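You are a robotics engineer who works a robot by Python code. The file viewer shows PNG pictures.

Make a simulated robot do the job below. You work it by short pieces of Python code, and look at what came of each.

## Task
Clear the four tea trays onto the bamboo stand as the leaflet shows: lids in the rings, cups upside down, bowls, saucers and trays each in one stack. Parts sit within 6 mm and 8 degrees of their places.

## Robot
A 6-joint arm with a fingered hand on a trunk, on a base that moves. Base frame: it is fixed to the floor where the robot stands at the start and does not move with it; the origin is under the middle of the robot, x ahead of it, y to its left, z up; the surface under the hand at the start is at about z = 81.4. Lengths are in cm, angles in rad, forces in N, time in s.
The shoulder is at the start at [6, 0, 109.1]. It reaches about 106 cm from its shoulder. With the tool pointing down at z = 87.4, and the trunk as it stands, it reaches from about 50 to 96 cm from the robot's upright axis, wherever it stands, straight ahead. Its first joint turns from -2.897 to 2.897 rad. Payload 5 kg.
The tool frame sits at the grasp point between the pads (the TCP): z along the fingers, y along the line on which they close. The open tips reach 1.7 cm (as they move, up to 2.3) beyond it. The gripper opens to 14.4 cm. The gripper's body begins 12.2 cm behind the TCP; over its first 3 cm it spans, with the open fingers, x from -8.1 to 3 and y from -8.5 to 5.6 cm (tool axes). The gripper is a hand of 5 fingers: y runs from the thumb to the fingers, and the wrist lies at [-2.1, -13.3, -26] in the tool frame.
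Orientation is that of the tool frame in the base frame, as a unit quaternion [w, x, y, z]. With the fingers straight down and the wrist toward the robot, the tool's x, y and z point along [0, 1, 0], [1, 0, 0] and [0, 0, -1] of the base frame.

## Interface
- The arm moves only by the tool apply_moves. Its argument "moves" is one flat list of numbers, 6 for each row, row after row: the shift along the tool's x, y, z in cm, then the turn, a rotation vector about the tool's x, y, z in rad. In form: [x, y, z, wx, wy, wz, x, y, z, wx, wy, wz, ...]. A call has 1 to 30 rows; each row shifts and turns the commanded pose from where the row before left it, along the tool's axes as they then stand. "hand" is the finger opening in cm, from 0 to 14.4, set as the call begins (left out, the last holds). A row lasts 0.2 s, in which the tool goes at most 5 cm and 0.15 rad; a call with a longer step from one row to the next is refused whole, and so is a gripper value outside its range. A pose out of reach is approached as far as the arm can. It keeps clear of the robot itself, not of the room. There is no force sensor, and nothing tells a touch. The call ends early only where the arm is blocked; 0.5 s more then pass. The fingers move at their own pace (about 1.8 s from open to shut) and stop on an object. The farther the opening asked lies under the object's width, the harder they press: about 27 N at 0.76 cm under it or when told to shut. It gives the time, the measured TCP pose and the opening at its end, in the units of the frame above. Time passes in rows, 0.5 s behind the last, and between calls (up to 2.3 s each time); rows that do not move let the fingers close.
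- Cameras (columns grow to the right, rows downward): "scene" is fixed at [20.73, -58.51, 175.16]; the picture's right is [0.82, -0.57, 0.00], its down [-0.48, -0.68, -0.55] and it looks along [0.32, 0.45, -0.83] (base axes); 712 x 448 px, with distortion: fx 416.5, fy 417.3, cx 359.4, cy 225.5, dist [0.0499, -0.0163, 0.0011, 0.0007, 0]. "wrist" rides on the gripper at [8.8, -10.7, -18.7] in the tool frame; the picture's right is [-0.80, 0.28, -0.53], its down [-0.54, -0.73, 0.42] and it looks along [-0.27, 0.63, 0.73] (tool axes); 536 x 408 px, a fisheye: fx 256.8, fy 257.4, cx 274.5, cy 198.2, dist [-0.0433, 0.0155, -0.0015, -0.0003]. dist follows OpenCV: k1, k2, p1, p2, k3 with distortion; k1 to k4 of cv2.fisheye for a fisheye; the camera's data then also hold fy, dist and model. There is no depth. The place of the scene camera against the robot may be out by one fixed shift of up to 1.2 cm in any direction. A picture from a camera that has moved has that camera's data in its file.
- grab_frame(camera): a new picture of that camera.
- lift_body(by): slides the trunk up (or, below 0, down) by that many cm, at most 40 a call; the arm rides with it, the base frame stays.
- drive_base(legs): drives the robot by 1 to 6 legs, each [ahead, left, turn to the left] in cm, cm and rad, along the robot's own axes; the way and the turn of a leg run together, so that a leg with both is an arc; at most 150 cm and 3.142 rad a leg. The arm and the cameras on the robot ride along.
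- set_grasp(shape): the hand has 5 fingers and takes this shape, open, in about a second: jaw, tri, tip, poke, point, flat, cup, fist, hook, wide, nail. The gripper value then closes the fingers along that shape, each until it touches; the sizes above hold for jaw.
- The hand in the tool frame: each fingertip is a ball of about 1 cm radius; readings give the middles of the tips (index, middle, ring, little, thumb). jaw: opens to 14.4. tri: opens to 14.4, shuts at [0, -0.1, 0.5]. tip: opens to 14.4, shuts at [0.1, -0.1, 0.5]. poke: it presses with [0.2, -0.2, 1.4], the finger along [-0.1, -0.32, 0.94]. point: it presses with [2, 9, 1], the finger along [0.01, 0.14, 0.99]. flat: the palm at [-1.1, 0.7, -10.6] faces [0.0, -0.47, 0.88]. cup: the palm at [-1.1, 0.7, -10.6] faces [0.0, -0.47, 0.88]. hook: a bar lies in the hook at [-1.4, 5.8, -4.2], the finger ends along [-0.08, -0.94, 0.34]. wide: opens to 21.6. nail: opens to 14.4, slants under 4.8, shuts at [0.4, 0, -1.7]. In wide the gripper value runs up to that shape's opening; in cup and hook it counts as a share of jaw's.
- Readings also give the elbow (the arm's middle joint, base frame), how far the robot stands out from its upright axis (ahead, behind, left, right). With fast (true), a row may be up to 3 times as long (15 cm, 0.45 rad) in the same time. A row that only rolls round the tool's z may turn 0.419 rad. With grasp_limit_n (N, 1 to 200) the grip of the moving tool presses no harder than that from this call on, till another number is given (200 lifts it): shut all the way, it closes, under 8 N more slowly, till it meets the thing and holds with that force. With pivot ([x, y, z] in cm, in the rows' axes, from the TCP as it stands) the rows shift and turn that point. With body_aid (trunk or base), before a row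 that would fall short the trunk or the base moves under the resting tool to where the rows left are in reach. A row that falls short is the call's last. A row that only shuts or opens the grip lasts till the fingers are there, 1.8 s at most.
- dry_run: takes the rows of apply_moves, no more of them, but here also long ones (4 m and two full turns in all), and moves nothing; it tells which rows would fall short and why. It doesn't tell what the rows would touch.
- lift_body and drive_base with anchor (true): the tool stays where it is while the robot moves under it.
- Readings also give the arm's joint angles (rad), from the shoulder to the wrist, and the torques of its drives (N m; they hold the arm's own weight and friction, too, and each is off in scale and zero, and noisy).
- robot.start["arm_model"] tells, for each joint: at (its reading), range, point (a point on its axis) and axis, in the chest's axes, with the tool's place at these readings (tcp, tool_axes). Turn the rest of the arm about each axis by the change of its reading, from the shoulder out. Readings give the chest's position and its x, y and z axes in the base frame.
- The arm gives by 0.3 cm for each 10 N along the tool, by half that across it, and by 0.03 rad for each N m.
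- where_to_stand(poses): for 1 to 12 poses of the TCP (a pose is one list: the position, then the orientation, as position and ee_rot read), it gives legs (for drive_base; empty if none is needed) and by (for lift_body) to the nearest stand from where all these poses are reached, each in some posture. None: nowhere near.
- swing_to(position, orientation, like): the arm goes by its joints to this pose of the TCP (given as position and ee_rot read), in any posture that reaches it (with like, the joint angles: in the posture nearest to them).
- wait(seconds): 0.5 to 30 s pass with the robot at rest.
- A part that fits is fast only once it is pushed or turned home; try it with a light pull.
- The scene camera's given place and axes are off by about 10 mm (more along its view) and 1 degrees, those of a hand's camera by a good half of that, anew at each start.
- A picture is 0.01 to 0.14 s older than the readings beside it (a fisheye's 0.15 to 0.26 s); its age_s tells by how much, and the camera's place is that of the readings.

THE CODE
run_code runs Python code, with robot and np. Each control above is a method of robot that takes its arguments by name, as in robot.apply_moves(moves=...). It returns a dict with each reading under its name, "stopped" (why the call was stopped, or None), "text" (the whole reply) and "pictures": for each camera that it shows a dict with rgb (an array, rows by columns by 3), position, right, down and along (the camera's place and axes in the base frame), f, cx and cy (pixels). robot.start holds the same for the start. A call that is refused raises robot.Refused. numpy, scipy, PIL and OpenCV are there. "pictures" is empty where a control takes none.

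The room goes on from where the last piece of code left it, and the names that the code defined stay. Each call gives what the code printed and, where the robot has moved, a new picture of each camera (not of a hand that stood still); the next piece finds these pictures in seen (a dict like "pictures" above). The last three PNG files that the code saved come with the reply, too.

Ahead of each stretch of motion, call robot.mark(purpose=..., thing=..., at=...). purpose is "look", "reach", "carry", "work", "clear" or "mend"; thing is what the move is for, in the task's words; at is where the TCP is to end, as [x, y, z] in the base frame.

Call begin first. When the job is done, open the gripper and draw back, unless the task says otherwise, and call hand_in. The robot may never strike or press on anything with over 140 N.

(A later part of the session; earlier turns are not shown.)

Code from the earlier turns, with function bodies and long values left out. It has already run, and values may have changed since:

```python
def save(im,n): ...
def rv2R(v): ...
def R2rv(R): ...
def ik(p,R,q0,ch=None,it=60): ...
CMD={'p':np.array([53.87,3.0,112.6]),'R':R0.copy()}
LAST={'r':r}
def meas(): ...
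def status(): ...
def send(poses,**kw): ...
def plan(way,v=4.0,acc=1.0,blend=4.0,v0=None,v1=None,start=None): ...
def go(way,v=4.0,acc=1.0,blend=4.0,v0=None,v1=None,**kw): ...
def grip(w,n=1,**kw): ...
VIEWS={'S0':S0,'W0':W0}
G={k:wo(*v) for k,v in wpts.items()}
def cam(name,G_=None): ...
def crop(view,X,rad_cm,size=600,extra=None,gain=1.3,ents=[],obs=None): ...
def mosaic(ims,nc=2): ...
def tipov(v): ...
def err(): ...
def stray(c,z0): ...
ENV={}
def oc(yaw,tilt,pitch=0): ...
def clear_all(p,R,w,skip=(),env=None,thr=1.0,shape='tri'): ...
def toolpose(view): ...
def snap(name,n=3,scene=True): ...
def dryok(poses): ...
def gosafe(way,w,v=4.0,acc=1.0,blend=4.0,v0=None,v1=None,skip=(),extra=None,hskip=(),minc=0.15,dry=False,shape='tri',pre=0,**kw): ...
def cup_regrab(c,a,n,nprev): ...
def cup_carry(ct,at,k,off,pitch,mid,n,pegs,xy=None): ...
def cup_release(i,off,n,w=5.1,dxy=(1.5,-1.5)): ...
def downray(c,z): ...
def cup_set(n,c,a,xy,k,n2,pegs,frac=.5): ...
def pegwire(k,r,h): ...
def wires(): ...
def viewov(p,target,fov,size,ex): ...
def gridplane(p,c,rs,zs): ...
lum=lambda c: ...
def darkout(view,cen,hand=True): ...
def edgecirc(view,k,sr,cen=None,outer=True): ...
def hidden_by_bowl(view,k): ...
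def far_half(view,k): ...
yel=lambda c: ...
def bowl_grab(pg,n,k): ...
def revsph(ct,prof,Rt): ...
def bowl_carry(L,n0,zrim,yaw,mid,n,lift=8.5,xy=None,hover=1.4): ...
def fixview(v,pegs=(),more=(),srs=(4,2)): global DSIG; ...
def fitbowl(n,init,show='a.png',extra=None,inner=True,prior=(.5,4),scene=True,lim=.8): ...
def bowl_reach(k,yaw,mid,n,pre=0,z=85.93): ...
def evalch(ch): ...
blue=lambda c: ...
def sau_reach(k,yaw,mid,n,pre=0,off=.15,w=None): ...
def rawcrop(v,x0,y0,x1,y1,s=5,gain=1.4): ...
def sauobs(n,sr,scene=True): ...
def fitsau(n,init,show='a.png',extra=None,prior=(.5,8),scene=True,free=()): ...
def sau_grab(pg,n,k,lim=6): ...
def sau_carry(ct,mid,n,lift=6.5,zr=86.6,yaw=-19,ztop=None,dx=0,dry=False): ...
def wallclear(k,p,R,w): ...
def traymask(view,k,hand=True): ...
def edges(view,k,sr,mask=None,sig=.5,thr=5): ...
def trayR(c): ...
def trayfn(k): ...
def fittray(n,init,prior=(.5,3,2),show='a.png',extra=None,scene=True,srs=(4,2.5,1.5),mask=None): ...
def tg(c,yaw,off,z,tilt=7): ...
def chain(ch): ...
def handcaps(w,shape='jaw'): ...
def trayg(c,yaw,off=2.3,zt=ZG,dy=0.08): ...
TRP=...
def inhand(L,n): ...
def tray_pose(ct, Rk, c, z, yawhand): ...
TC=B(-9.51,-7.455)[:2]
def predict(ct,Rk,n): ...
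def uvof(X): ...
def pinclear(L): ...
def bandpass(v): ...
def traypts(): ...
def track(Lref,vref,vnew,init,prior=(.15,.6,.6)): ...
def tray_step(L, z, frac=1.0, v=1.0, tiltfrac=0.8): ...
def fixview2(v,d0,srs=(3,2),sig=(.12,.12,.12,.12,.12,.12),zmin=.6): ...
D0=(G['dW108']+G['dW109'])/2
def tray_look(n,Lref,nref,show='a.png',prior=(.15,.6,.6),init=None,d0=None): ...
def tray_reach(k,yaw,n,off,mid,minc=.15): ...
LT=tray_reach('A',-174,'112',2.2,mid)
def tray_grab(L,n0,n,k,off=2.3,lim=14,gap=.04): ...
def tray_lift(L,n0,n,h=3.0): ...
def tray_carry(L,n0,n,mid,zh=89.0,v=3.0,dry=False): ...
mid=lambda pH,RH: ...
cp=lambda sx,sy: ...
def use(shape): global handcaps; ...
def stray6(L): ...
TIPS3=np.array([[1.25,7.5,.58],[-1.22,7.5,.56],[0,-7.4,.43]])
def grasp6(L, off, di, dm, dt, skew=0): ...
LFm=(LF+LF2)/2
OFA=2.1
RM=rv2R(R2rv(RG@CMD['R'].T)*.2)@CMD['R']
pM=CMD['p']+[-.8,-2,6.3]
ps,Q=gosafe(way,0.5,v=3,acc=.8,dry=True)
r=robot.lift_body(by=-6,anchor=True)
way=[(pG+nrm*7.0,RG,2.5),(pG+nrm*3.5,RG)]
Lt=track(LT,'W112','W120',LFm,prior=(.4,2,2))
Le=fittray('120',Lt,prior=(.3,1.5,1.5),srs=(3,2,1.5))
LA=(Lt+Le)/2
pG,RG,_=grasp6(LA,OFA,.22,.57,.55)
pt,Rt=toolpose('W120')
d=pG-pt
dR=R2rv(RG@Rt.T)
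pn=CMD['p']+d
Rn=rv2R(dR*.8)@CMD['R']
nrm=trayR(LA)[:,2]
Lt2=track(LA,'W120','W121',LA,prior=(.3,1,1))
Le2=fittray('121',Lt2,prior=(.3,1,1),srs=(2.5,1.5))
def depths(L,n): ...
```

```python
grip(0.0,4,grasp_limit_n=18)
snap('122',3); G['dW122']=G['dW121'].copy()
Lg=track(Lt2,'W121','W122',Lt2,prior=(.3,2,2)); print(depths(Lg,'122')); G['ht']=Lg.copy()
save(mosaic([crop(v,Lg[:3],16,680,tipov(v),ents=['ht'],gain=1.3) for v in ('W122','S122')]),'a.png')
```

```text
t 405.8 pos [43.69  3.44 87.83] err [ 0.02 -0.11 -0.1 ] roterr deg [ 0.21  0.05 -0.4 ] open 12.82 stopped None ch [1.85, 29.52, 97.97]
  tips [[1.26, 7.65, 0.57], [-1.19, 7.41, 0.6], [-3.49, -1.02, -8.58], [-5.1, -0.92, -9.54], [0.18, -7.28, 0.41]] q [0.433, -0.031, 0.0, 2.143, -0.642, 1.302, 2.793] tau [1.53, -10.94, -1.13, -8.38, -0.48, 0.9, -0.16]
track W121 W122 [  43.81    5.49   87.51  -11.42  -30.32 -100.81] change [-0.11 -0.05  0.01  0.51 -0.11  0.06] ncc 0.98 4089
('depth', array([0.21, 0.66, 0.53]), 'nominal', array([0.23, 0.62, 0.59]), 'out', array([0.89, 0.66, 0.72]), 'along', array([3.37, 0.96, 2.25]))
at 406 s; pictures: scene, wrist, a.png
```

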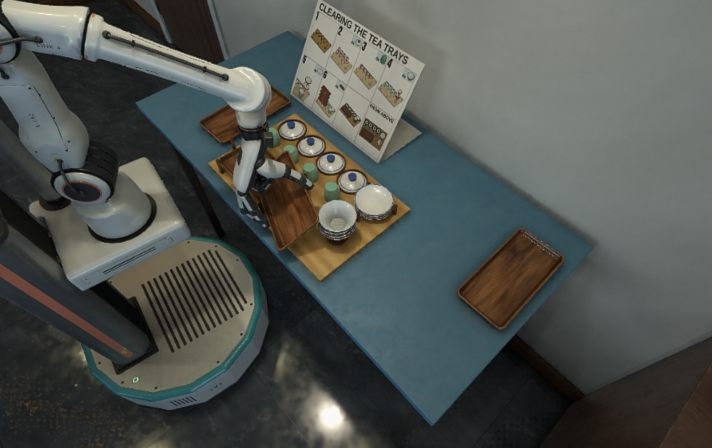

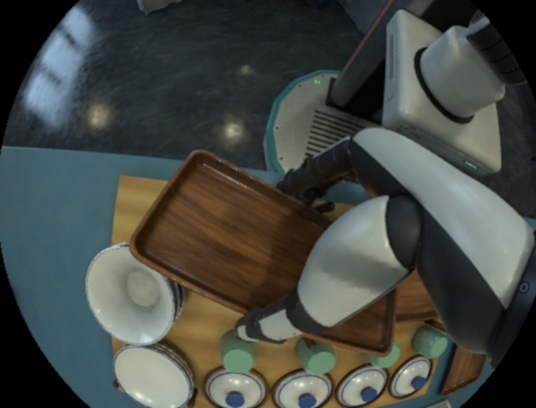

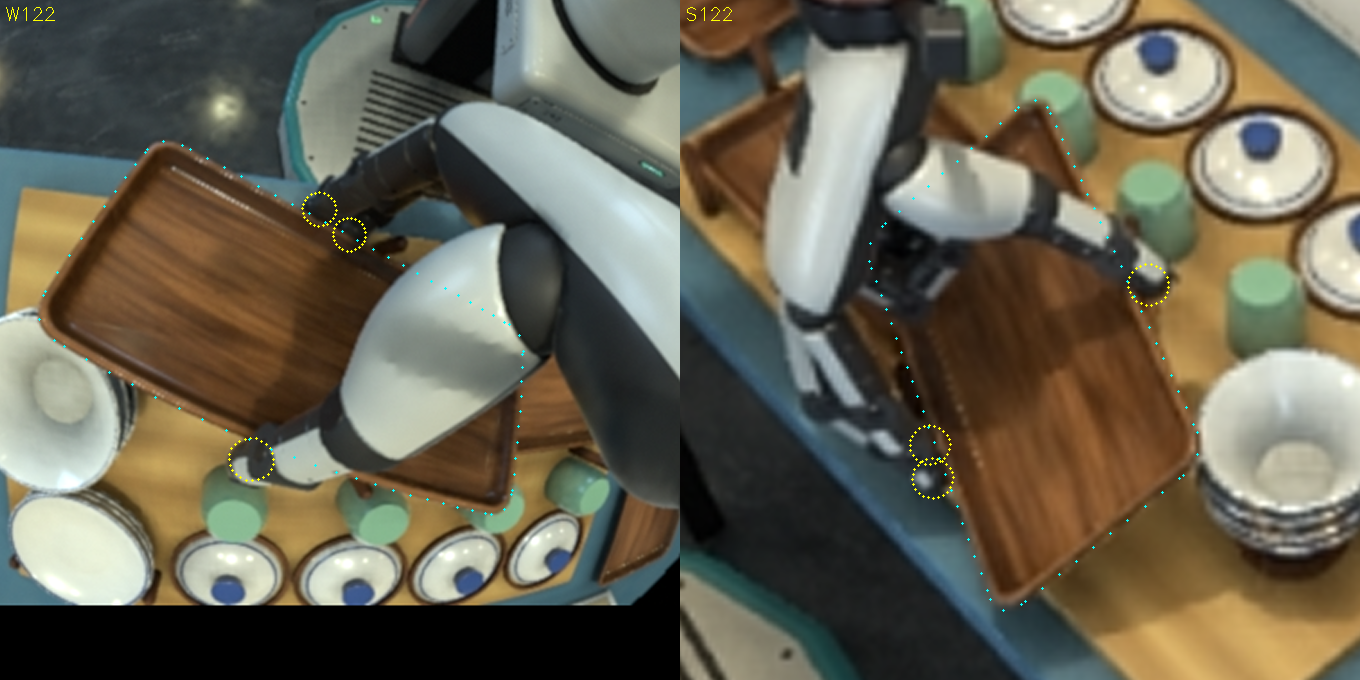

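```python
robot.mark(purpose='carry',thing='tea tray',at=[44.6,16.6,84.2])
go([(CMD['p']+[.4,0,2.0],None)],v=.8,acc=.35)
snap('123',3); fixview2('W123',G['dW121'],sig=(.1,.1,.1,.1,.1,.1),srs=(3,2))
L1=track(Lg,'W122','W123',predict6(*inhand(Lg,'122'),'123') if 'predict6' in globals() else predict(*inhand(Lg,'122'),'123'),prior=(.3,3,2)); print(depths(L1,'123')); G['ht']=L1.copy()
save(mosaic([crop(v,L1[:3],16,680,tipov(v),ents=['ht'],gain=1.3) for v in ('W123','S123')]),'a.png')
```

```text
rows 5 err 0.000 min|q5| 1.30 dq [0.   0.01 0.01 0.01 0.02 0.01] margin [2.43 1.41 0.42 2.2  1.5  0.21] qend [ 0.43 -0.05  2.11 -0.66  1.36  2.76]
t 407.2 pos [44.06  3.53 89.86] err [-0.01 -0.02 -0.07] roterr deg [ 0.25  0.15 -0.23] open 12.82 stopped None ch [1.84, 29.53, 97.97]
  tips [[1.33, 7.71, 0.6], [-1.15, 7.48, 0.63], [-3.48, -0.71, -9.34], [-5.23, -0.78, -10.07], [-0.06, -7.19, 0.36]] q [0.428, -0.049, 0.0, 2.108, -0.66, 1.37, 2.758] tau [1.95, -13.22, -0.82, -10.21, -0.8, -0.1, -0.18]
W123 [ 0.05 -0.08  0.21  0.11  0.26  0.02] tool shift [-0.19  0.13 -0.19] rms 0.95 [('C1C2', 7), ('C2C3', 9), ('C3C4', 4), ('C4C1', 6), ('L3', 37), ('L4', 42)]
track W122 W123 [ 44.11   5.73  89.42 -11.14 -29.77 -99.97] change [-0.09  0.11 -0.    0.59  0.2   2.27] ncc 0.98 4059
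('depth', array([0.34, 0.79, 0.53]), 'nominal', array([0.33, 0.73, 0.59]), 'out', array([0.9 , 0.65, 0.69]), 'along', array([3.43, 1.  , 2.19]))
at 407 s; pictures: scene, wrist, a.png
```

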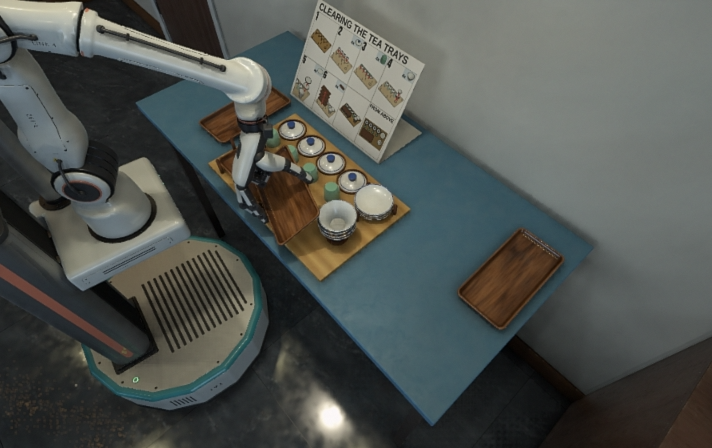

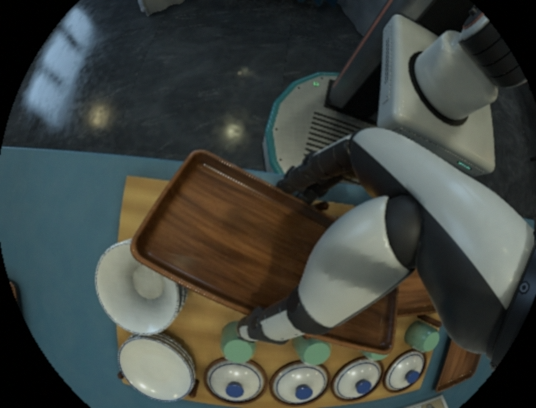

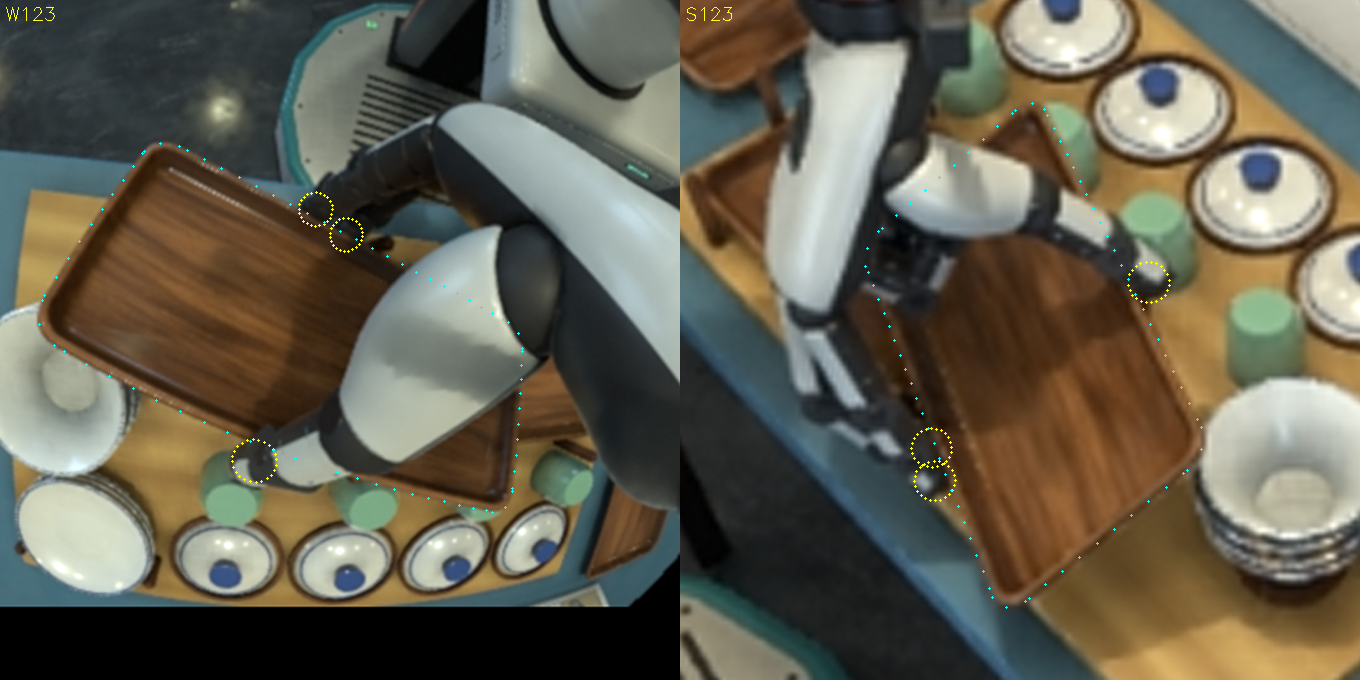

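```python
del ENV['yA']
def predict(ct,Rk,n):
    pt,Rt=toolpose('W'+n); R=Rt@Rk; z=R[:,2]; ax=np.cross([0,0,1.],z); s=np.linalg.norm(ax); rv=ax/max(s,1e-9)*np.arctan2(s,z[2]); Y=rv2R(rv).T@R
    return np.r_[pt+Rt@ct,np.degrees(rv[:2]),np.degrees(np.arctan2(Y[1,0],Y[0,0]))]
ct,Rk=inhand(L1,'123'); held=(ct+TRP@Rk.T,np.zeros(len(TRP)))
BIAS=CMD['p']-toolpose('W123')[0]; print('bias',BIAS); BIAS=np.array([.2,-.1,0])
pH,RH=tray_pose(ct,Rk,TC,89.3,-172.2); pH=pH+BIAS
Rmid=rv2R(R2rv(RH@CMD['R'].T)*.55)@CMD['R']
way=[(CMD['p']+[.3,.3,3.4],None,1.5),(np.r_[44.8,10.5,93.2],Rmid,3),(pH+[0,0,2.2],RH,1.2),(pH,RH)]
gosafe(way,12.9,v=2.2,acc=.4,extra=held,dry=True);
```

```text
bias [ 0.2  -0.1   0.28]
rows 16 err 0.000 min|q5| 1.37 dq [0.04 0.04 0.03 0.04 0.08 0.05] margin [2.43 1.4  0.46 1.86 0.74 0.24] qend [ 0.1   0.25  1.85 -0.97  2.06  2.34]
clear [0.5, 0.42, 0.68, 1.19, 1.26, 1.65, 2.35, 2.96, 3.41, 4.01, 4.76, 5.41, 4.55, 3.42, 2.83, 2.58] (0.42, 'T4', 'middle')
held  [0.41, 0.53, 1.44, 2.6, 2.64, 2.78, 3.03, 3.31, 3.46, 3.48, 3.33, 3.22, 2.96, 2.04, 1.46, 1.25] (0.41, 'T4')
at 407 s; pictures: scene, wrist
```

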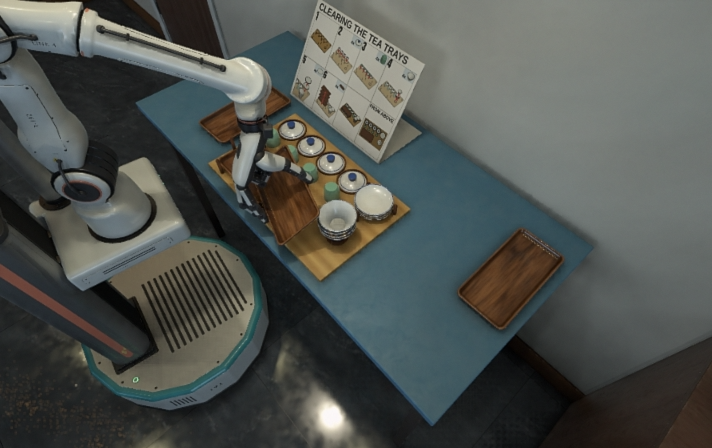

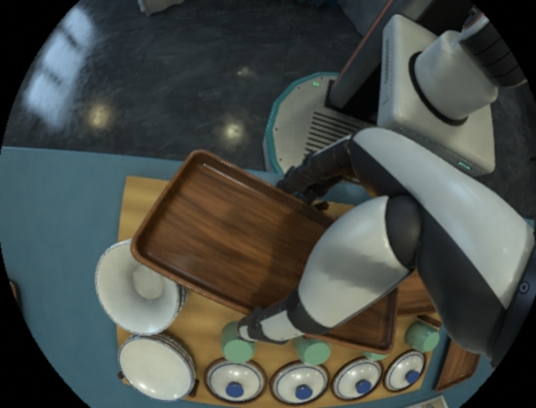

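```python
way=[(CMD['p']+[.3,-.2,4.0],None,1.5),(np.r_[44.8,10.5,93.4],Rmid,3),(pH+[0,0,2.2],RH,1.2),(pH,RH)]
gosafe(way,12.9,v=2.2,acc=.4,extra=held,minc=.4)
D0=G['dW119'].copy()
Lh=tray_look('124',L1,'123',prior=(.3,2,1.5)); print(depths(Lh,'124'))
```

```text
rows 17 err 0.000 min|q5| 1.37 dq [0.04 0.04 0.03 0.04 0.08 0.04] margin [2.43 1.39 0.46 1.86 0.74 0.24] qend [ 0.1   0.25  1.85 -0.97  2.06  2.34]
clear [0.55, 0.55, 0.85, 1.68, 1.83, 1.9, 2.24, 2.92, 3.32, 3.73, 4.29, 5.0, 5.43, 4.35, 3.35, 2.81, 2.58] (0.55, 'T4', 'middle')
held  [0.39, 0.45, 1.24, 2.61, 3.05, 3.06, 3.2, 3.42, 3.59, 3.65, 3.59, 3.34, 3.25, 2.84, 1.97, 1.45, 1.25] (0.39, 'T4')
t 411.1 pos [44.8  16.71 89.04] err [ 0.05  0.14 -0.19] roterr deg [ 0.24  0.24 -0.3 ] open 12.8 stopped None ch [1.88, 29.55, 97.97]
  tips [[1.33, 7.71, 0.6], [-1.15, 7.48, 0.63], [-3.48, -0.71, -9.34], [-5.23, -0.78, -10.07], [-0.02, -7.23, 0.39]] q [0.099, 0.25, 0.0, 1.841, -0.963, 2.07, 2.335] tau [1.41, -17.82, -0.46, -8.53, -0.78, 1.4, -0.15]
W124 [ 0.1  -0.27  0.06  0.01  0.21  0.08] tool shift [-0.28 -0.    0.17] rms 0.33 [('C2C3', 1), ('C3C4', 9), ('C4C1', 5), ('L2', 8), ('L3', 27), ('L4', 23)]
track W123 W124 [ 44.05  18.69  89.23   0.43   0.23 -83.16] change [-0.03 -0.06 -0.04  0.04 -0.1  -0.39] ncc 0.78 4021
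pins [0.17, 0.49, 0.19, 0.06, 0.38, 0.31] off [-0.05 -0.04] yaw -0.9330876249514262
('depth', array([0.28, 0.73, 0.53]), 'nominal', array([0.28, 0.68, 0.57]), 'out', array([0.84, 0.6 , 0.79]), 'along', array([3.43, 0.99, 2.13]))
at 411 s; pictures: scene, wrist, a.png
```

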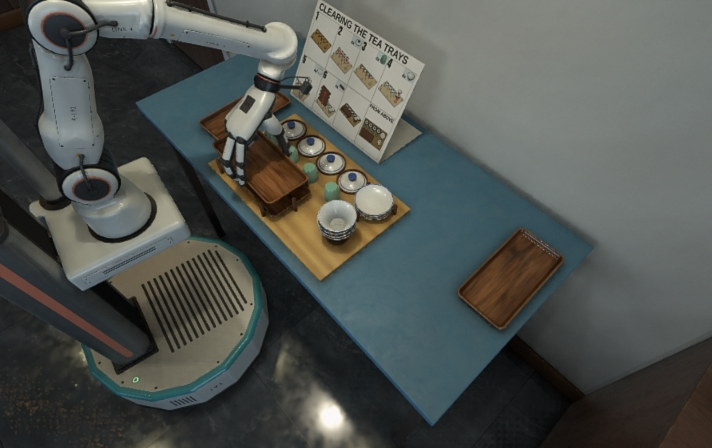

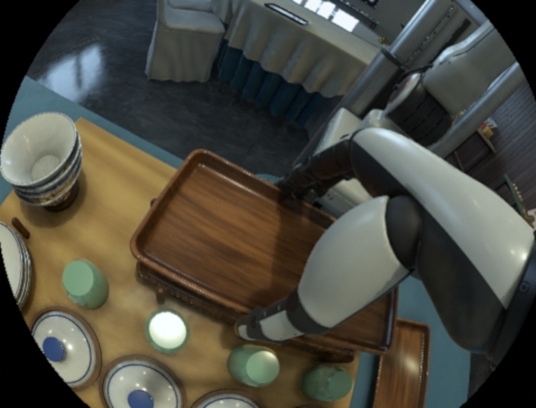

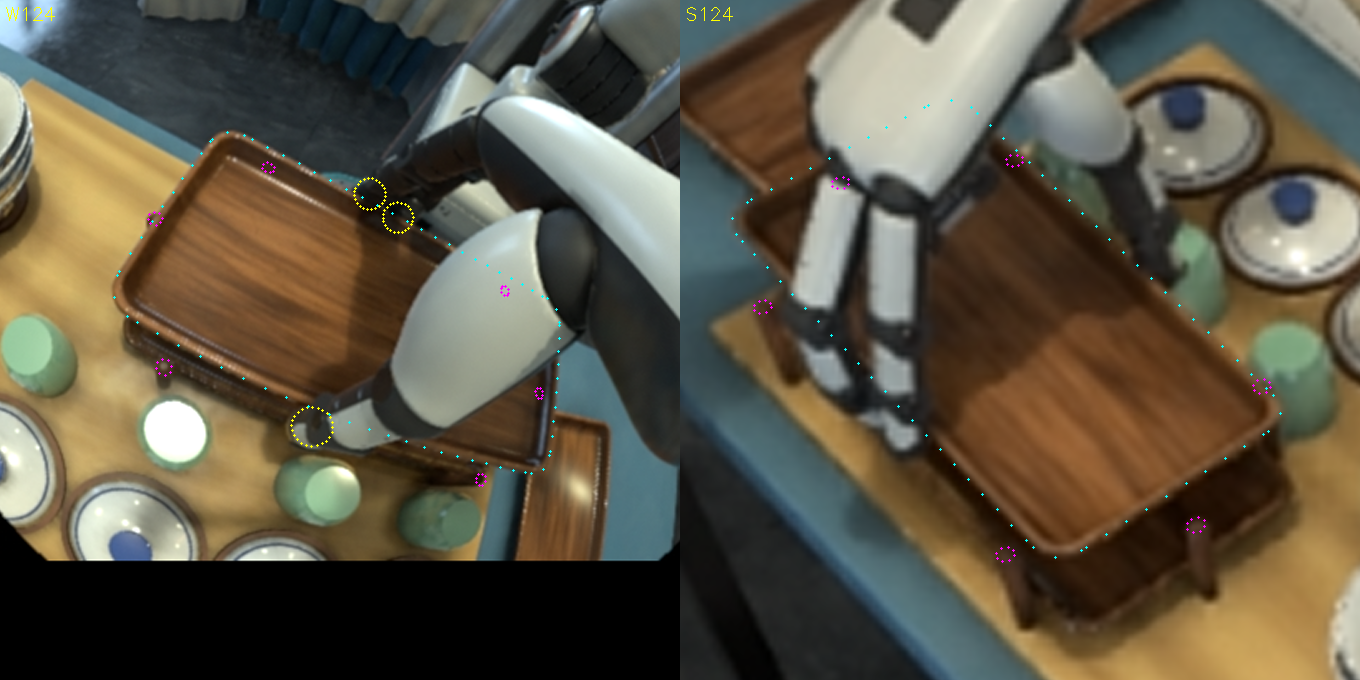

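```python
Lx=track(LT,'W112','W124',Lh,prior=(.3,1,1)); Le=fittray('124',Lh,prior=(.2,.7,.7),show=None,srs=(2.5,1.5))
Lm=(Lh*2+Lx+Le)/4; print(Lm)
tray_step(Lm,87.6)
D0=G['dW124'].copy()
Lh2=tray_look('125',Lm,'124'); print(depths(Lh2,'125'))
```

```text
track W112 W124 [ 44.08  18.69  89.3    0.55   0.08 -83.15] change [ 0.02  0.    0.06  0.13 -0.15  0.01] ncc 0.84 4103
S124 20 rms 0.29; W124 24 rms 0.22; 
tray [ 44.13  18.73  89.39   0.56   0.11 -83.14] [0.02 0.02 0.04 0.22 0.32 0.12] in tool [-2.01  0.16 -0.53] long axis in tool [ 0.99 -0.    0.17] normal in tool [ 0.17  0.02 -0.99] [('W124', 24), ('S124', 20)]
[ 44.08  18.7   89.29   0.49   0.17 -83.15]
step [ 0.06  0.04 -1.67] [-0.39 -0.14  0.93]
rows 4 err 0.000 min|q5| 2.00 dq [0.01 0.01 0.01 0.01 0.02 0.01] margin [2.76 1.71 0.69 1.9  0.79 0.62] qend [ 0.09  0.26  1.87 -0.94  2.    2.38]
t 412.2 pos [44.87 16.56 87.39] err [ 0.06 -0.05 -0.16] roterr deg [ 0.41  0.03 -0.38] open 12.8 stopped None ch [1.89, 29.55, 97.97]
  tips [[1.33, 7.71, 0.6], [-1.15, 7.48, 0.63], [-3.48, -0.71, -9.34], [-5.23, -0.78, -10.07], [-0.02, -7.23, 0.39]] q [0.093, 0.262, 0.0, 1.868, -0.937, 2.004, 2.379] tau [1.86, -17.06, -1.07, -8.66, -0.67, 1.41, -0.12]
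W125 [ 0.29 -0.2  -0.13  0.14  0.16  0.07] tool shift [-0.23  0.14  0.36] rms 0.40 [('C2C3', 1), ('C3C4', 9), ('C4C1', 4), ('L2', 7), ('L3', 26), ('L4', 23)]
track W124 W125 [ 44.16  18.69  87.83   0.05  -0.1  -82.11] change [ 0.    0.01  0.   -0.02 -0.02  0.02] ncc 0.99 4037
pins [0.25, 0.21, 0.18, 0.34, 0.3, 0.32] off [ 0.06 -0.04] yaw 0.11367297770448204
('depth', array([0.33, 0.78, 0.6 ]), 'nominal', array([0.32, 0.72, 0.64]), 'out', array([0.87, 0.63, 0.76]), 'along', array([3.44, 1.  , 2.14]))
at 412 s; pictures: scene, wrist, a.png
```

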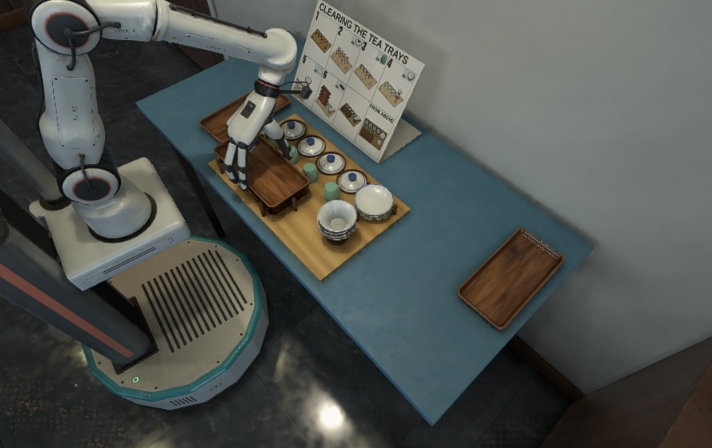

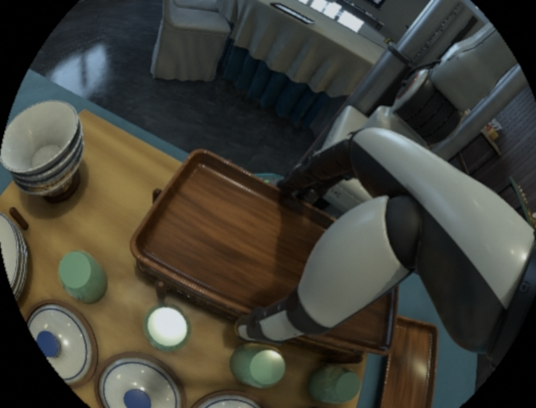

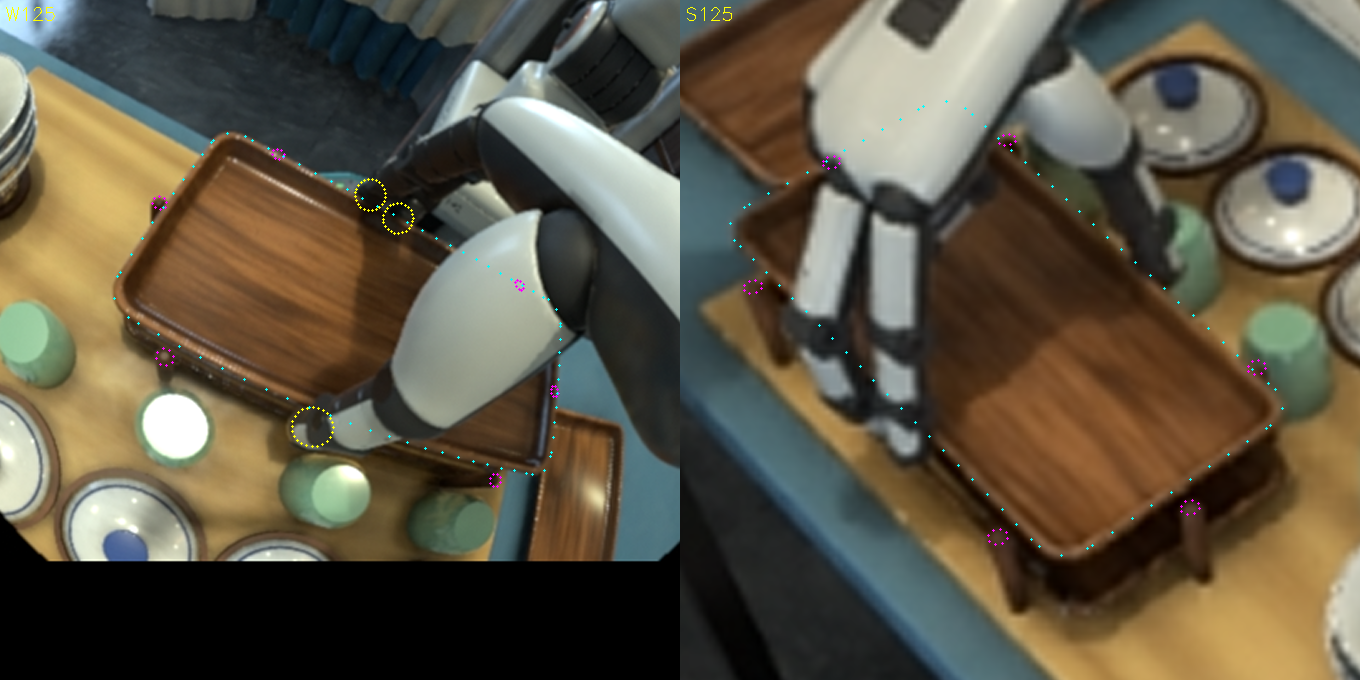

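```python
print(clear_all(CMD['p']+[-.2,.1,-3.1],CMD['R'],12.9,thr=1.0))
Lq=Lh2.copy(); Lq[2]=87.65
tray_step(Lq,84.45,frac=.6,v=1.0,tiltfrac=.5)
Lh3=tray_look('126',Lh2,'125'); print(depths(Lh3,'126'))
```

```text
[(-0.16, 'ts1', 'middle'), (0.5, 'cup2', 'thumb')]
step [-0.04  0.02 -3.2 ] [-0.03  0.05 -0.07]
rows 5 err 0.000 min|q5| 1.90 dq [0.01 0.01 0.01 0.02 0.03 0.02] margin [2.77 1.73 0.67 1.93 0.86 0.55] qend [ 0.09  0.31  1.9  -0.89  1.9   2.45]
t 413.5 pos [44.94 16.76 84.48] err [0.17 0.13 0.13] roterr deg [ 0.27  0.14 -0.25] open 12.91 stopped None ch [1.87, 29.56, 97.99]
  tips [[1.16, 7.67, 0.58], [-1.15, 7.48, 0.63], [-3.48, -0.71, -9.34], [-5.23, -0.78, -10.07], [-0.02, -7.23, 0.39]] q [0.091, 0.304, 0.0, 1.895, -0.89, 1.911, 2.447] tau [0.14, -15.97, -1.08, -8.34, -0.62, 1.1, -0.23]
W126 [ 0.19 -0.23  0.07 -0.06  0.21  0.16] tool shift [-0.28  0.1   0.16] rms 0.45 [('T3', 7), ('C2C3', 1), ('C3C4', 10), ('C4C1', 2), ('L3', 21), ('L4', 17)]
track W125 W126 [ 44.15  18.87  84.7    0.43  -0.44 -82.06] change [-0.01  0.03 -0.01  0.46 -0.43  0.19] ncc 0.94 4037
pins [0.25, 0.18, 0.36, 0.37, 0.3, 0.14] off [0.05 0.13] yaw 0.16036965264878233
('depth', array([0.24, 0.7 , 0.63]), 'nominal', array([0.22, 0.64, 0.67]), 'out', array([0.83, 0.63, 0.75]), 'along', array([3.27, 1.01, 2.2 ]))
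at 413 s; pictures: scene, wrist, a.png
```

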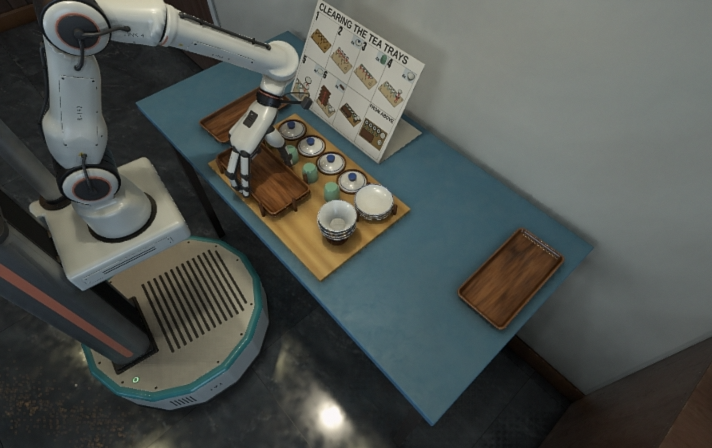

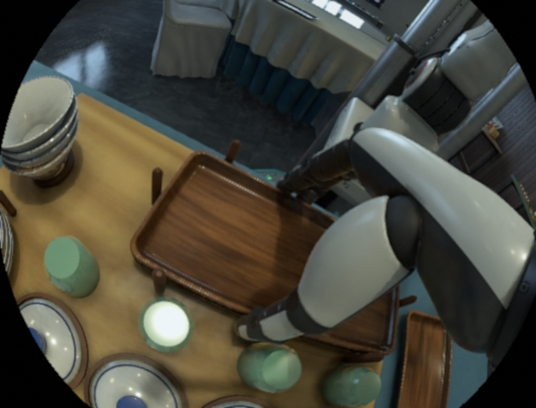

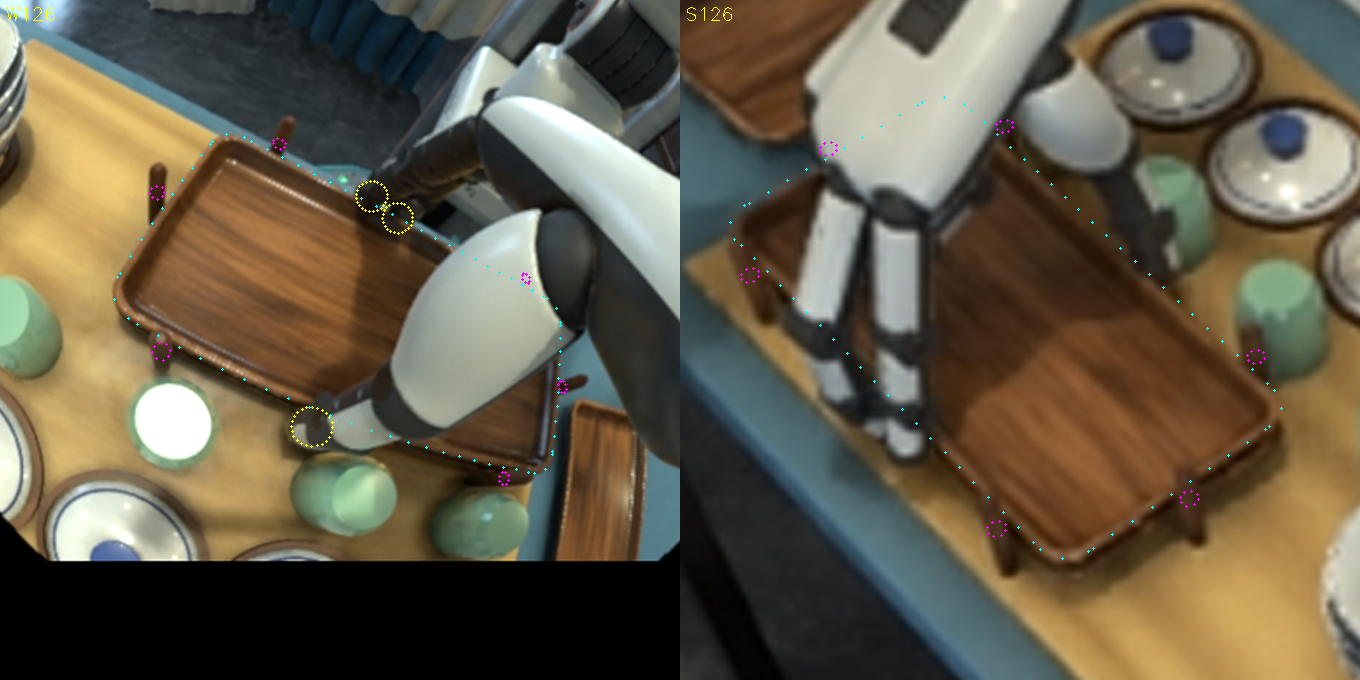

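```python
robot.mark(purpose='clear',thing='tea tray',at=(CMD['p']+[0,0,9]).tolist())
grip(14.0,1)
init=Lh3.copy(); init[2]-=.2; init[3:5]=0
Ls2=tray_look('127',Lh3,'126',prior=(.4,1.5,1),init=init); print(depths(Ls2,'127'))
```

```text
t 415.0 pos [44.74 16.63 84.43] err [-0.03 -0.    0.08] roterr deg [ 0.44 -0.03 -0.39] open 14.04 stopped None ch [1.86, 29.55, 97.98]
  tips [[1.16, 7.67, 0.58], [-1.21, 7.99, 0.57], [-3.54, -1.11, -8.49], [-5.17, -1.29, -9.3], [-0.05, -8.09, 0.17]] q [0.091, 0.304, 0.0, 1.899, -0.883, 1.904, 2.45] tau [0.9, -17.52, -0.84, -8.44, -0.73, 0.94, -0.16]
W127 [0.18 0.03 0.22 0.01 0.15 0.07] tool shift [-0.22  0.22 -0.09] rms 0.45 [('T3', 7), ('C2C3', 1), ('C3C4', 10), ('C4C1', 2), ('L3', 20), ('L4', 16)]
track W126 W127 [ 44.06  18.85  84.52   0.01  -0.1  -82.26] change [-0.09 -0.01  0.02  0.01 -0.1  -0.19] ncc 0.97 4026
pins [0.3, 0.31, 0.36, 0.24, 0.25, 0.14] off [-0.04  0.12] yaw -0.03306434462385255
('depth', array([0.5 , 0.88, 0.53]), 'nominal', array([0.49, 0.88, 0.77]), 'out', array([0.82, 1.13, 1.63]), 'along', array([3.26, 0.92, 2.06]))
at 415 s; pictures: scene, wrist, a.png
```

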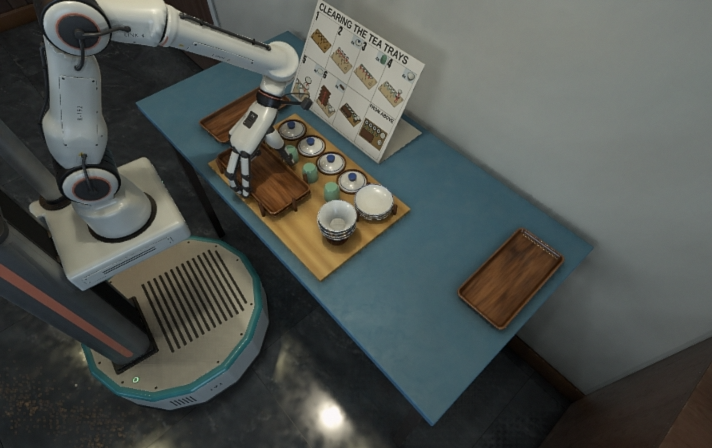

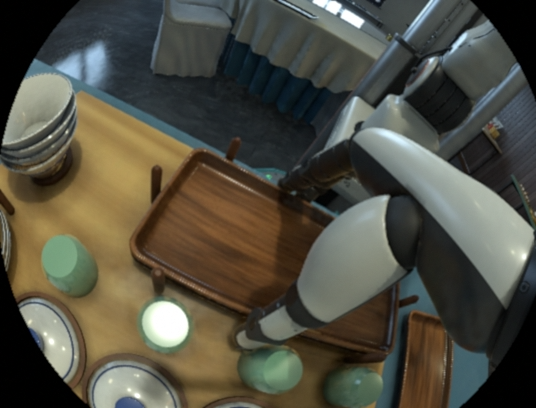

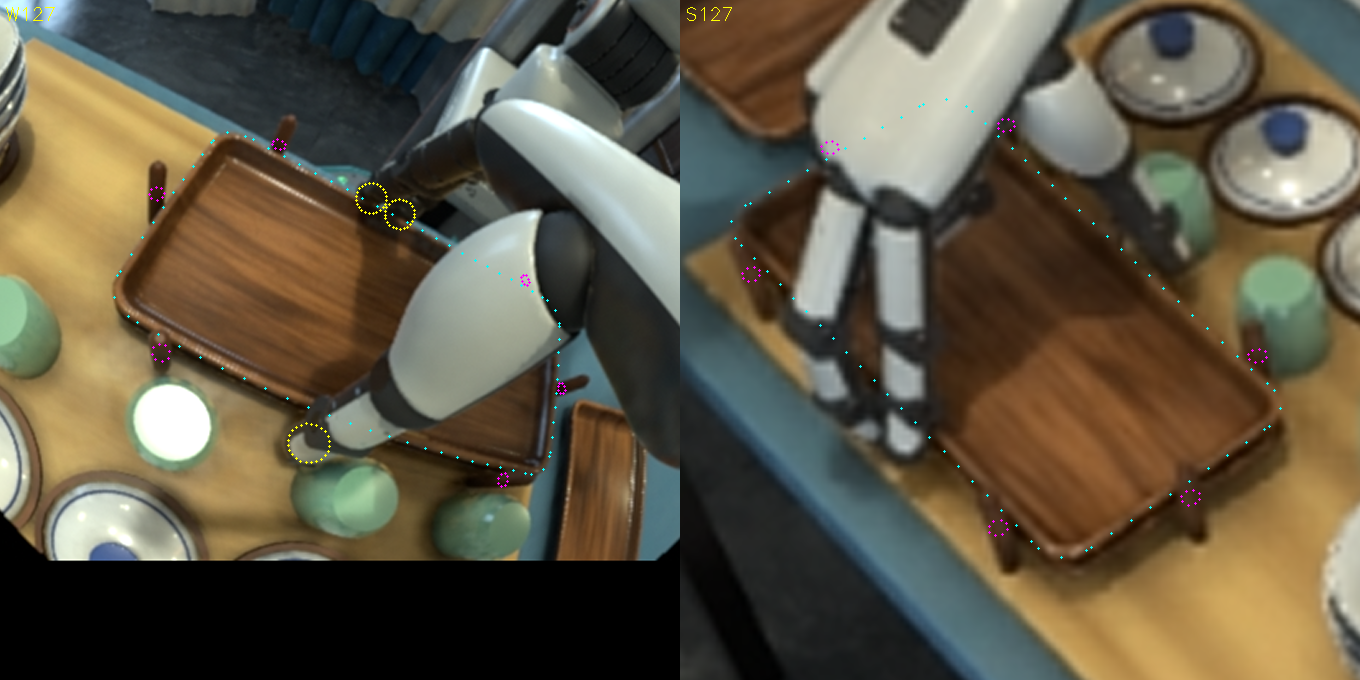

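```python
import inspect
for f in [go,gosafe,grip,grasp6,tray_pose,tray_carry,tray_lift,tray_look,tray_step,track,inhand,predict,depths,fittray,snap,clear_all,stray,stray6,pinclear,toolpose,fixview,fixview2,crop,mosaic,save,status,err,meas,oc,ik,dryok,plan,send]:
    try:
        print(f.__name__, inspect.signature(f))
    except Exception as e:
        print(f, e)
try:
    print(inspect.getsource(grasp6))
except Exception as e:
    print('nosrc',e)
status()
print(CMD)
print(list(ENV.keys()))
print(G)
```

```text
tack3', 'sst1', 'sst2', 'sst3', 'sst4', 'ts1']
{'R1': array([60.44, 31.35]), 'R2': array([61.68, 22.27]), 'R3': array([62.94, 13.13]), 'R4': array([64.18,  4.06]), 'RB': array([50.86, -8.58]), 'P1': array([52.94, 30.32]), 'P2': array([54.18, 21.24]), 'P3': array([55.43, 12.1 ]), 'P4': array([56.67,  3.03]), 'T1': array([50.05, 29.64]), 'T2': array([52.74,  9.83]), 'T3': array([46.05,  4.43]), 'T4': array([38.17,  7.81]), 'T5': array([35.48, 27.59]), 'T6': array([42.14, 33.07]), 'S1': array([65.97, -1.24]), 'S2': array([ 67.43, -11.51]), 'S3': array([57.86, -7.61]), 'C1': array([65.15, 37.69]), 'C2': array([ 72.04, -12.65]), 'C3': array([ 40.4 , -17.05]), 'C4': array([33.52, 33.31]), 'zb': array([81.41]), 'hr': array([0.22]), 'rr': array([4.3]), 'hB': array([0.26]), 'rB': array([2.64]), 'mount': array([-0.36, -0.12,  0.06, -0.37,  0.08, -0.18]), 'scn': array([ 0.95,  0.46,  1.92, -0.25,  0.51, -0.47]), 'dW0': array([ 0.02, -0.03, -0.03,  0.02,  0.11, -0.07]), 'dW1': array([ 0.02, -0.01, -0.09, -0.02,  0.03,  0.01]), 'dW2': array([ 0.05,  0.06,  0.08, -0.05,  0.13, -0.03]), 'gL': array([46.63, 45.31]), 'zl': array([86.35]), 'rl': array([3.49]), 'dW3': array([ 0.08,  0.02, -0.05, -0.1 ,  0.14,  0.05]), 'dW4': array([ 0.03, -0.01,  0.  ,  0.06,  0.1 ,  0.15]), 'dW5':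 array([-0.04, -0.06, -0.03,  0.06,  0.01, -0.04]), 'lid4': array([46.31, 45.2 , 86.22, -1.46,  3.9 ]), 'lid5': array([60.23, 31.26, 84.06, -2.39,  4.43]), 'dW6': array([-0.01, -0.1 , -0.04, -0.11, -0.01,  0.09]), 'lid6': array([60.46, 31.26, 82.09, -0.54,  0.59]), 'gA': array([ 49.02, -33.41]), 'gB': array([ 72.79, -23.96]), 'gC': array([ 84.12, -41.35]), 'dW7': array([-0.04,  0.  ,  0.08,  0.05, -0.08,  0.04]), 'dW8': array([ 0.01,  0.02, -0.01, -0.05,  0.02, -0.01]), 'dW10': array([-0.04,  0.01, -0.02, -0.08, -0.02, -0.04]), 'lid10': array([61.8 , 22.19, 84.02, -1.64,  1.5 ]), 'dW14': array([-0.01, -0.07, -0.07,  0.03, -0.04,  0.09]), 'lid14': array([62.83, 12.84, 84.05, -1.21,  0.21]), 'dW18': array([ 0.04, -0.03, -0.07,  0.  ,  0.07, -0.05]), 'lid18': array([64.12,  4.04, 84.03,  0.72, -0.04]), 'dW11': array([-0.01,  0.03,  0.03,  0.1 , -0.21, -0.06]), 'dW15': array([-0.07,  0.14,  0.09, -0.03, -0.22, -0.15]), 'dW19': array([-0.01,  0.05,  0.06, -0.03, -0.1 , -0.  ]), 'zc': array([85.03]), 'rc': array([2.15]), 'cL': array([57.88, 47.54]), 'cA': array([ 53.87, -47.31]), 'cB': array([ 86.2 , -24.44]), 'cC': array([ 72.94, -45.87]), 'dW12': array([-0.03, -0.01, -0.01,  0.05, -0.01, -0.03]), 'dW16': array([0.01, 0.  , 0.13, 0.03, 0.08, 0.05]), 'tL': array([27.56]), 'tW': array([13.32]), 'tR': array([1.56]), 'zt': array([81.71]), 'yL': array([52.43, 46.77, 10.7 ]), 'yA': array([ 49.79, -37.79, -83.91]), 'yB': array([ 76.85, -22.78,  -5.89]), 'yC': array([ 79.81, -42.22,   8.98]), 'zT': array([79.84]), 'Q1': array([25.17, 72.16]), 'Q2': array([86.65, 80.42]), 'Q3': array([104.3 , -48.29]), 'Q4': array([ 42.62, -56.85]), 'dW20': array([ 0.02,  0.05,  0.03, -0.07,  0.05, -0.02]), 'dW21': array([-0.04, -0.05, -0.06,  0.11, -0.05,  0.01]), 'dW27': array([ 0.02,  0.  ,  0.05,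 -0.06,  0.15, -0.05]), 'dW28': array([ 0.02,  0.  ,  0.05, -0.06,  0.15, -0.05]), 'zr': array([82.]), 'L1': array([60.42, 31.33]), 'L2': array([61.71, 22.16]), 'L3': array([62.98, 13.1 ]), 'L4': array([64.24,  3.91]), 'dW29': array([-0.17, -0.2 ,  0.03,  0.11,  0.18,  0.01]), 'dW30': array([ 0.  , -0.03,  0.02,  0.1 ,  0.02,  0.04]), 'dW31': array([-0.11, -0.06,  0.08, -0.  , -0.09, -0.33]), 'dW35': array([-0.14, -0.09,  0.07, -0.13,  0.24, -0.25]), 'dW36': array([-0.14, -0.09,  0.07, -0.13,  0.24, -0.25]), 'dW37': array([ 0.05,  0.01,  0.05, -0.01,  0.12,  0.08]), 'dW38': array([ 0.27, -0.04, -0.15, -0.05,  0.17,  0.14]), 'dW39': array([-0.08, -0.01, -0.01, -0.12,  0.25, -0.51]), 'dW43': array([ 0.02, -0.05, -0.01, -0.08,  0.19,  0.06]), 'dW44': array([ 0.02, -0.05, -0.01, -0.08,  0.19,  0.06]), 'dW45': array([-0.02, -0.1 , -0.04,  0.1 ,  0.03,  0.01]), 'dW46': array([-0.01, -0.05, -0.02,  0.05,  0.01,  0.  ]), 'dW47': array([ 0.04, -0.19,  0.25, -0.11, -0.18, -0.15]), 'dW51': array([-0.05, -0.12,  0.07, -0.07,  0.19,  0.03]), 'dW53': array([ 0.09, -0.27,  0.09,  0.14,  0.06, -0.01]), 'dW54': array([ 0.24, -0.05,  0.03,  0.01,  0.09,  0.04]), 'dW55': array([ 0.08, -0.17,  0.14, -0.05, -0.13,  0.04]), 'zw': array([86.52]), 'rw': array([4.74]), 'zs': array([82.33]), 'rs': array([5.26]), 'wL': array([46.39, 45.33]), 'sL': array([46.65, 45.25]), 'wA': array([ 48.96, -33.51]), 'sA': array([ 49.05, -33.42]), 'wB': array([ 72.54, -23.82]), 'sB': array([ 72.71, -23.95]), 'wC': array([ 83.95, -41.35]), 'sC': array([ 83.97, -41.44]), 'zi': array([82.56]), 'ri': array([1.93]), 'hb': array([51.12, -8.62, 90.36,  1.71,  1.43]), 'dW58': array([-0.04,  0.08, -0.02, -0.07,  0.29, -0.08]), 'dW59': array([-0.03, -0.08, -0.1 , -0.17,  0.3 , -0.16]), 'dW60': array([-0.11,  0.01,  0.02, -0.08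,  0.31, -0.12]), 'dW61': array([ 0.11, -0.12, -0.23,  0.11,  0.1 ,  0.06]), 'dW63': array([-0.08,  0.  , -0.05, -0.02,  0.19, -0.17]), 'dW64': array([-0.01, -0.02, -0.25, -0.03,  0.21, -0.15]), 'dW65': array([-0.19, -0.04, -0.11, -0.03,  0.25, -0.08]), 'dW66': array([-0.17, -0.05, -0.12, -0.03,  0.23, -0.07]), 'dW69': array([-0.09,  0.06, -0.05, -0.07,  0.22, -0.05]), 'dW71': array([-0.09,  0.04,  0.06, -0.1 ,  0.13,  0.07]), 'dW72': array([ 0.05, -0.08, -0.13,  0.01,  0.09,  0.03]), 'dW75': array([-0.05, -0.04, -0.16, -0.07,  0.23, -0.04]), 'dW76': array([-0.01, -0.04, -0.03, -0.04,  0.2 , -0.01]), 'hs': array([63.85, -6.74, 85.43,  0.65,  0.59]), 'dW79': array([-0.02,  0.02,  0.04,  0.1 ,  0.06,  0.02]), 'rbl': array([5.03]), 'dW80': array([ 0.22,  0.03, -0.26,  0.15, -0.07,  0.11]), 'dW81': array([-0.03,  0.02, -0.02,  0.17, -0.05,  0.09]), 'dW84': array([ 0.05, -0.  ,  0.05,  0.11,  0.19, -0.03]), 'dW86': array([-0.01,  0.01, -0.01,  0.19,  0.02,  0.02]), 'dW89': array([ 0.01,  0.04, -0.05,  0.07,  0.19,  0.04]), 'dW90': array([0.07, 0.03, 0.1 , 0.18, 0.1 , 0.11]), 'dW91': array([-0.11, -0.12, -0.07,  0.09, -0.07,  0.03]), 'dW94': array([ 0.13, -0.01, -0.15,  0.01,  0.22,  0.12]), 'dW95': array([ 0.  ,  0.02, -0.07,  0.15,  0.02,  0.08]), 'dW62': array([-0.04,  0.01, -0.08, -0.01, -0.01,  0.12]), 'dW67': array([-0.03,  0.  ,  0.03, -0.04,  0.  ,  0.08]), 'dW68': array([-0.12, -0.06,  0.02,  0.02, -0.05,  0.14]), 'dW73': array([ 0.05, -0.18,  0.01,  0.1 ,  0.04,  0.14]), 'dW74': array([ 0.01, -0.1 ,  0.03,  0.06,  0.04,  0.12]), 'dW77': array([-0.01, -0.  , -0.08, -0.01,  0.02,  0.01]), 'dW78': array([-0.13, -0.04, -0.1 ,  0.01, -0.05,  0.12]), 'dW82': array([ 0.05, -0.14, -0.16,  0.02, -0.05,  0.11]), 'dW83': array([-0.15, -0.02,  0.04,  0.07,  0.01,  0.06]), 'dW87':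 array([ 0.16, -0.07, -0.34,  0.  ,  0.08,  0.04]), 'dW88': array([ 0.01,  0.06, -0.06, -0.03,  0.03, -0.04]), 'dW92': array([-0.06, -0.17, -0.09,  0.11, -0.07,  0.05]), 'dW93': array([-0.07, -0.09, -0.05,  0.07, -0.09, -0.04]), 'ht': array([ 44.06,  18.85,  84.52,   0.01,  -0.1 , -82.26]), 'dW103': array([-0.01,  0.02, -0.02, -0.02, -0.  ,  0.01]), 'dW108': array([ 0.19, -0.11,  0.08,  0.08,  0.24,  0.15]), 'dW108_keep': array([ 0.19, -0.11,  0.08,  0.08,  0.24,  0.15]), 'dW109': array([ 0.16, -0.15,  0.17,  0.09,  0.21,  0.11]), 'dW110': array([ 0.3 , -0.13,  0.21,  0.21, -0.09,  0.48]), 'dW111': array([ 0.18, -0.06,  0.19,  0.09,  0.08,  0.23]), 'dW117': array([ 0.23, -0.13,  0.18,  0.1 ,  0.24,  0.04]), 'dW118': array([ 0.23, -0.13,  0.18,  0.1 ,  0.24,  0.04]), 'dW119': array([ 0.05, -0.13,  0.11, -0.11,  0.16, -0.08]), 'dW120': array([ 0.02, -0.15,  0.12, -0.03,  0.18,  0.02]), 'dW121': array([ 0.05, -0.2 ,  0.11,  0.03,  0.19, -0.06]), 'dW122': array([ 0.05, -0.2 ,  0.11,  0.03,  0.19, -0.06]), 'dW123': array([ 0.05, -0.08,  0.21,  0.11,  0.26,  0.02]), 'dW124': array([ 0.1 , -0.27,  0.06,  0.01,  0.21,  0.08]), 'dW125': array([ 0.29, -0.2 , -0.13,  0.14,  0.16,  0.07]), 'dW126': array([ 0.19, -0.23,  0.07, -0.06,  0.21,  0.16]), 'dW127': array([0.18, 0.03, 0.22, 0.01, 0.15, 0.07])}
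at 415 s; pictures: none, as the robot has not moved
```

```python
status()
print(CMD)
print(list(ENV.keys()))
```

```text
t 415.0 pos [44.74 16.63 84.43] err [-0.03 -0.    0.08] roterr deg [ 0.44 -0.03 -0.39] open 14.04 stopped None ch [1.86, 29.55, 97.98]
  tips [[1.16, 7.67, 0.58], [-1.21, 7.99, 0.57], [-3.54, -1.11, -8.49], [-5.17, -1.29, -9.3], [-0.05, -8.09, 0.17]] q [0.091, 0.304, 0.0, 1.899, -0.883, 1.904, 2.45] tau [0.9, -17.52, -0.84, -8.44, -0.73, 0.94, -0.16]
{'p': array([44.77, 16.63, 84.35]), 'R': array([[ 0.14, -0.99,  0.01],
       [-0.97, -0.14, -0.18],
       [ 0.18,  0.01, -0.98]])}
['table', 'board', 'wall', 'leaflet', 'leafoot', 'lid1', 'P1', 'lid2', 'P2', 'lid3', 'P3', 'lid4', 'P4', 'T1', 'T2', 'T3', 'T4', 'T5', 'T6', 'S1', 'S2', 'S3', 'RB', 'yL', 'yC', 'cup4', 'cup3', 'cup2', 'cup1', 'stack', 'stack2', 'stack1', 'stack3', 'sst1', 'sst2', 'sst3', 'sst4', 'ts1']
at 415 s; pictures: none, as the robot has not moved
```

```python
LA=G['ht'].copy(); print(LA); print(depths(LA,'127'))
save(mosaic([crop('W127',LA[:3]+[3,-2,0],16,680,tipov('W127'),ents=['ht'],gain=1.4),crop('S127',LA[:3]+[0,-2,0],17,680,None,ents=['ht'],gain=1.2)]),'a.png')
from PIL import Image
save(Image.fromarray(VIEWS['S127']['rgb'].astype(np.uint8)).resize((1424,896),Image.LANCZOS) if 'rgb' in VIEWS['S127'] else None,'b.png')
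```

```text
[ 44.06  18.85  84.52   0.01  -0.1  -82.26]
('depth', array([0.5 , 0.88, 0.53]), 'nominal', array([0.49, 0.88, 0.77]), 'out', array([0.82, 1.13, 1.63]), 'along', array([3.26, 0.92, 2.06]))
Traceback (most recent call last):
  File "code191", line 5, in <module>
    save(Image.fromarray(VIEWS['S127']['rgb'].astype(np.uint8)).resize((1424,896),Image.LANCZOS) if 'rgb' in VIEWS['S127'] else None,'b.png')
    ~~~~^^^^^^^^^^^^^^^^^^^^^^^^^^^^^^^^^^^^^^^^^^^^^^^^^^^^^^^^^^^^^^^^^^^^^^^^^^^^^^^^^^^^^^^^^^^^^^^^^^^^^^^^^^^^^^^^^^^^^^^^^^^^^^^^^^^^^
  File "code3", line 13, in save
    def save(im,n): Image.fromarray(im).save(n)
                    ~~~~~~~~~~~~~~~^^^^
TypeError: a bytes-like object is required, not 'Image'
at 415 s; pictures: a.png
```

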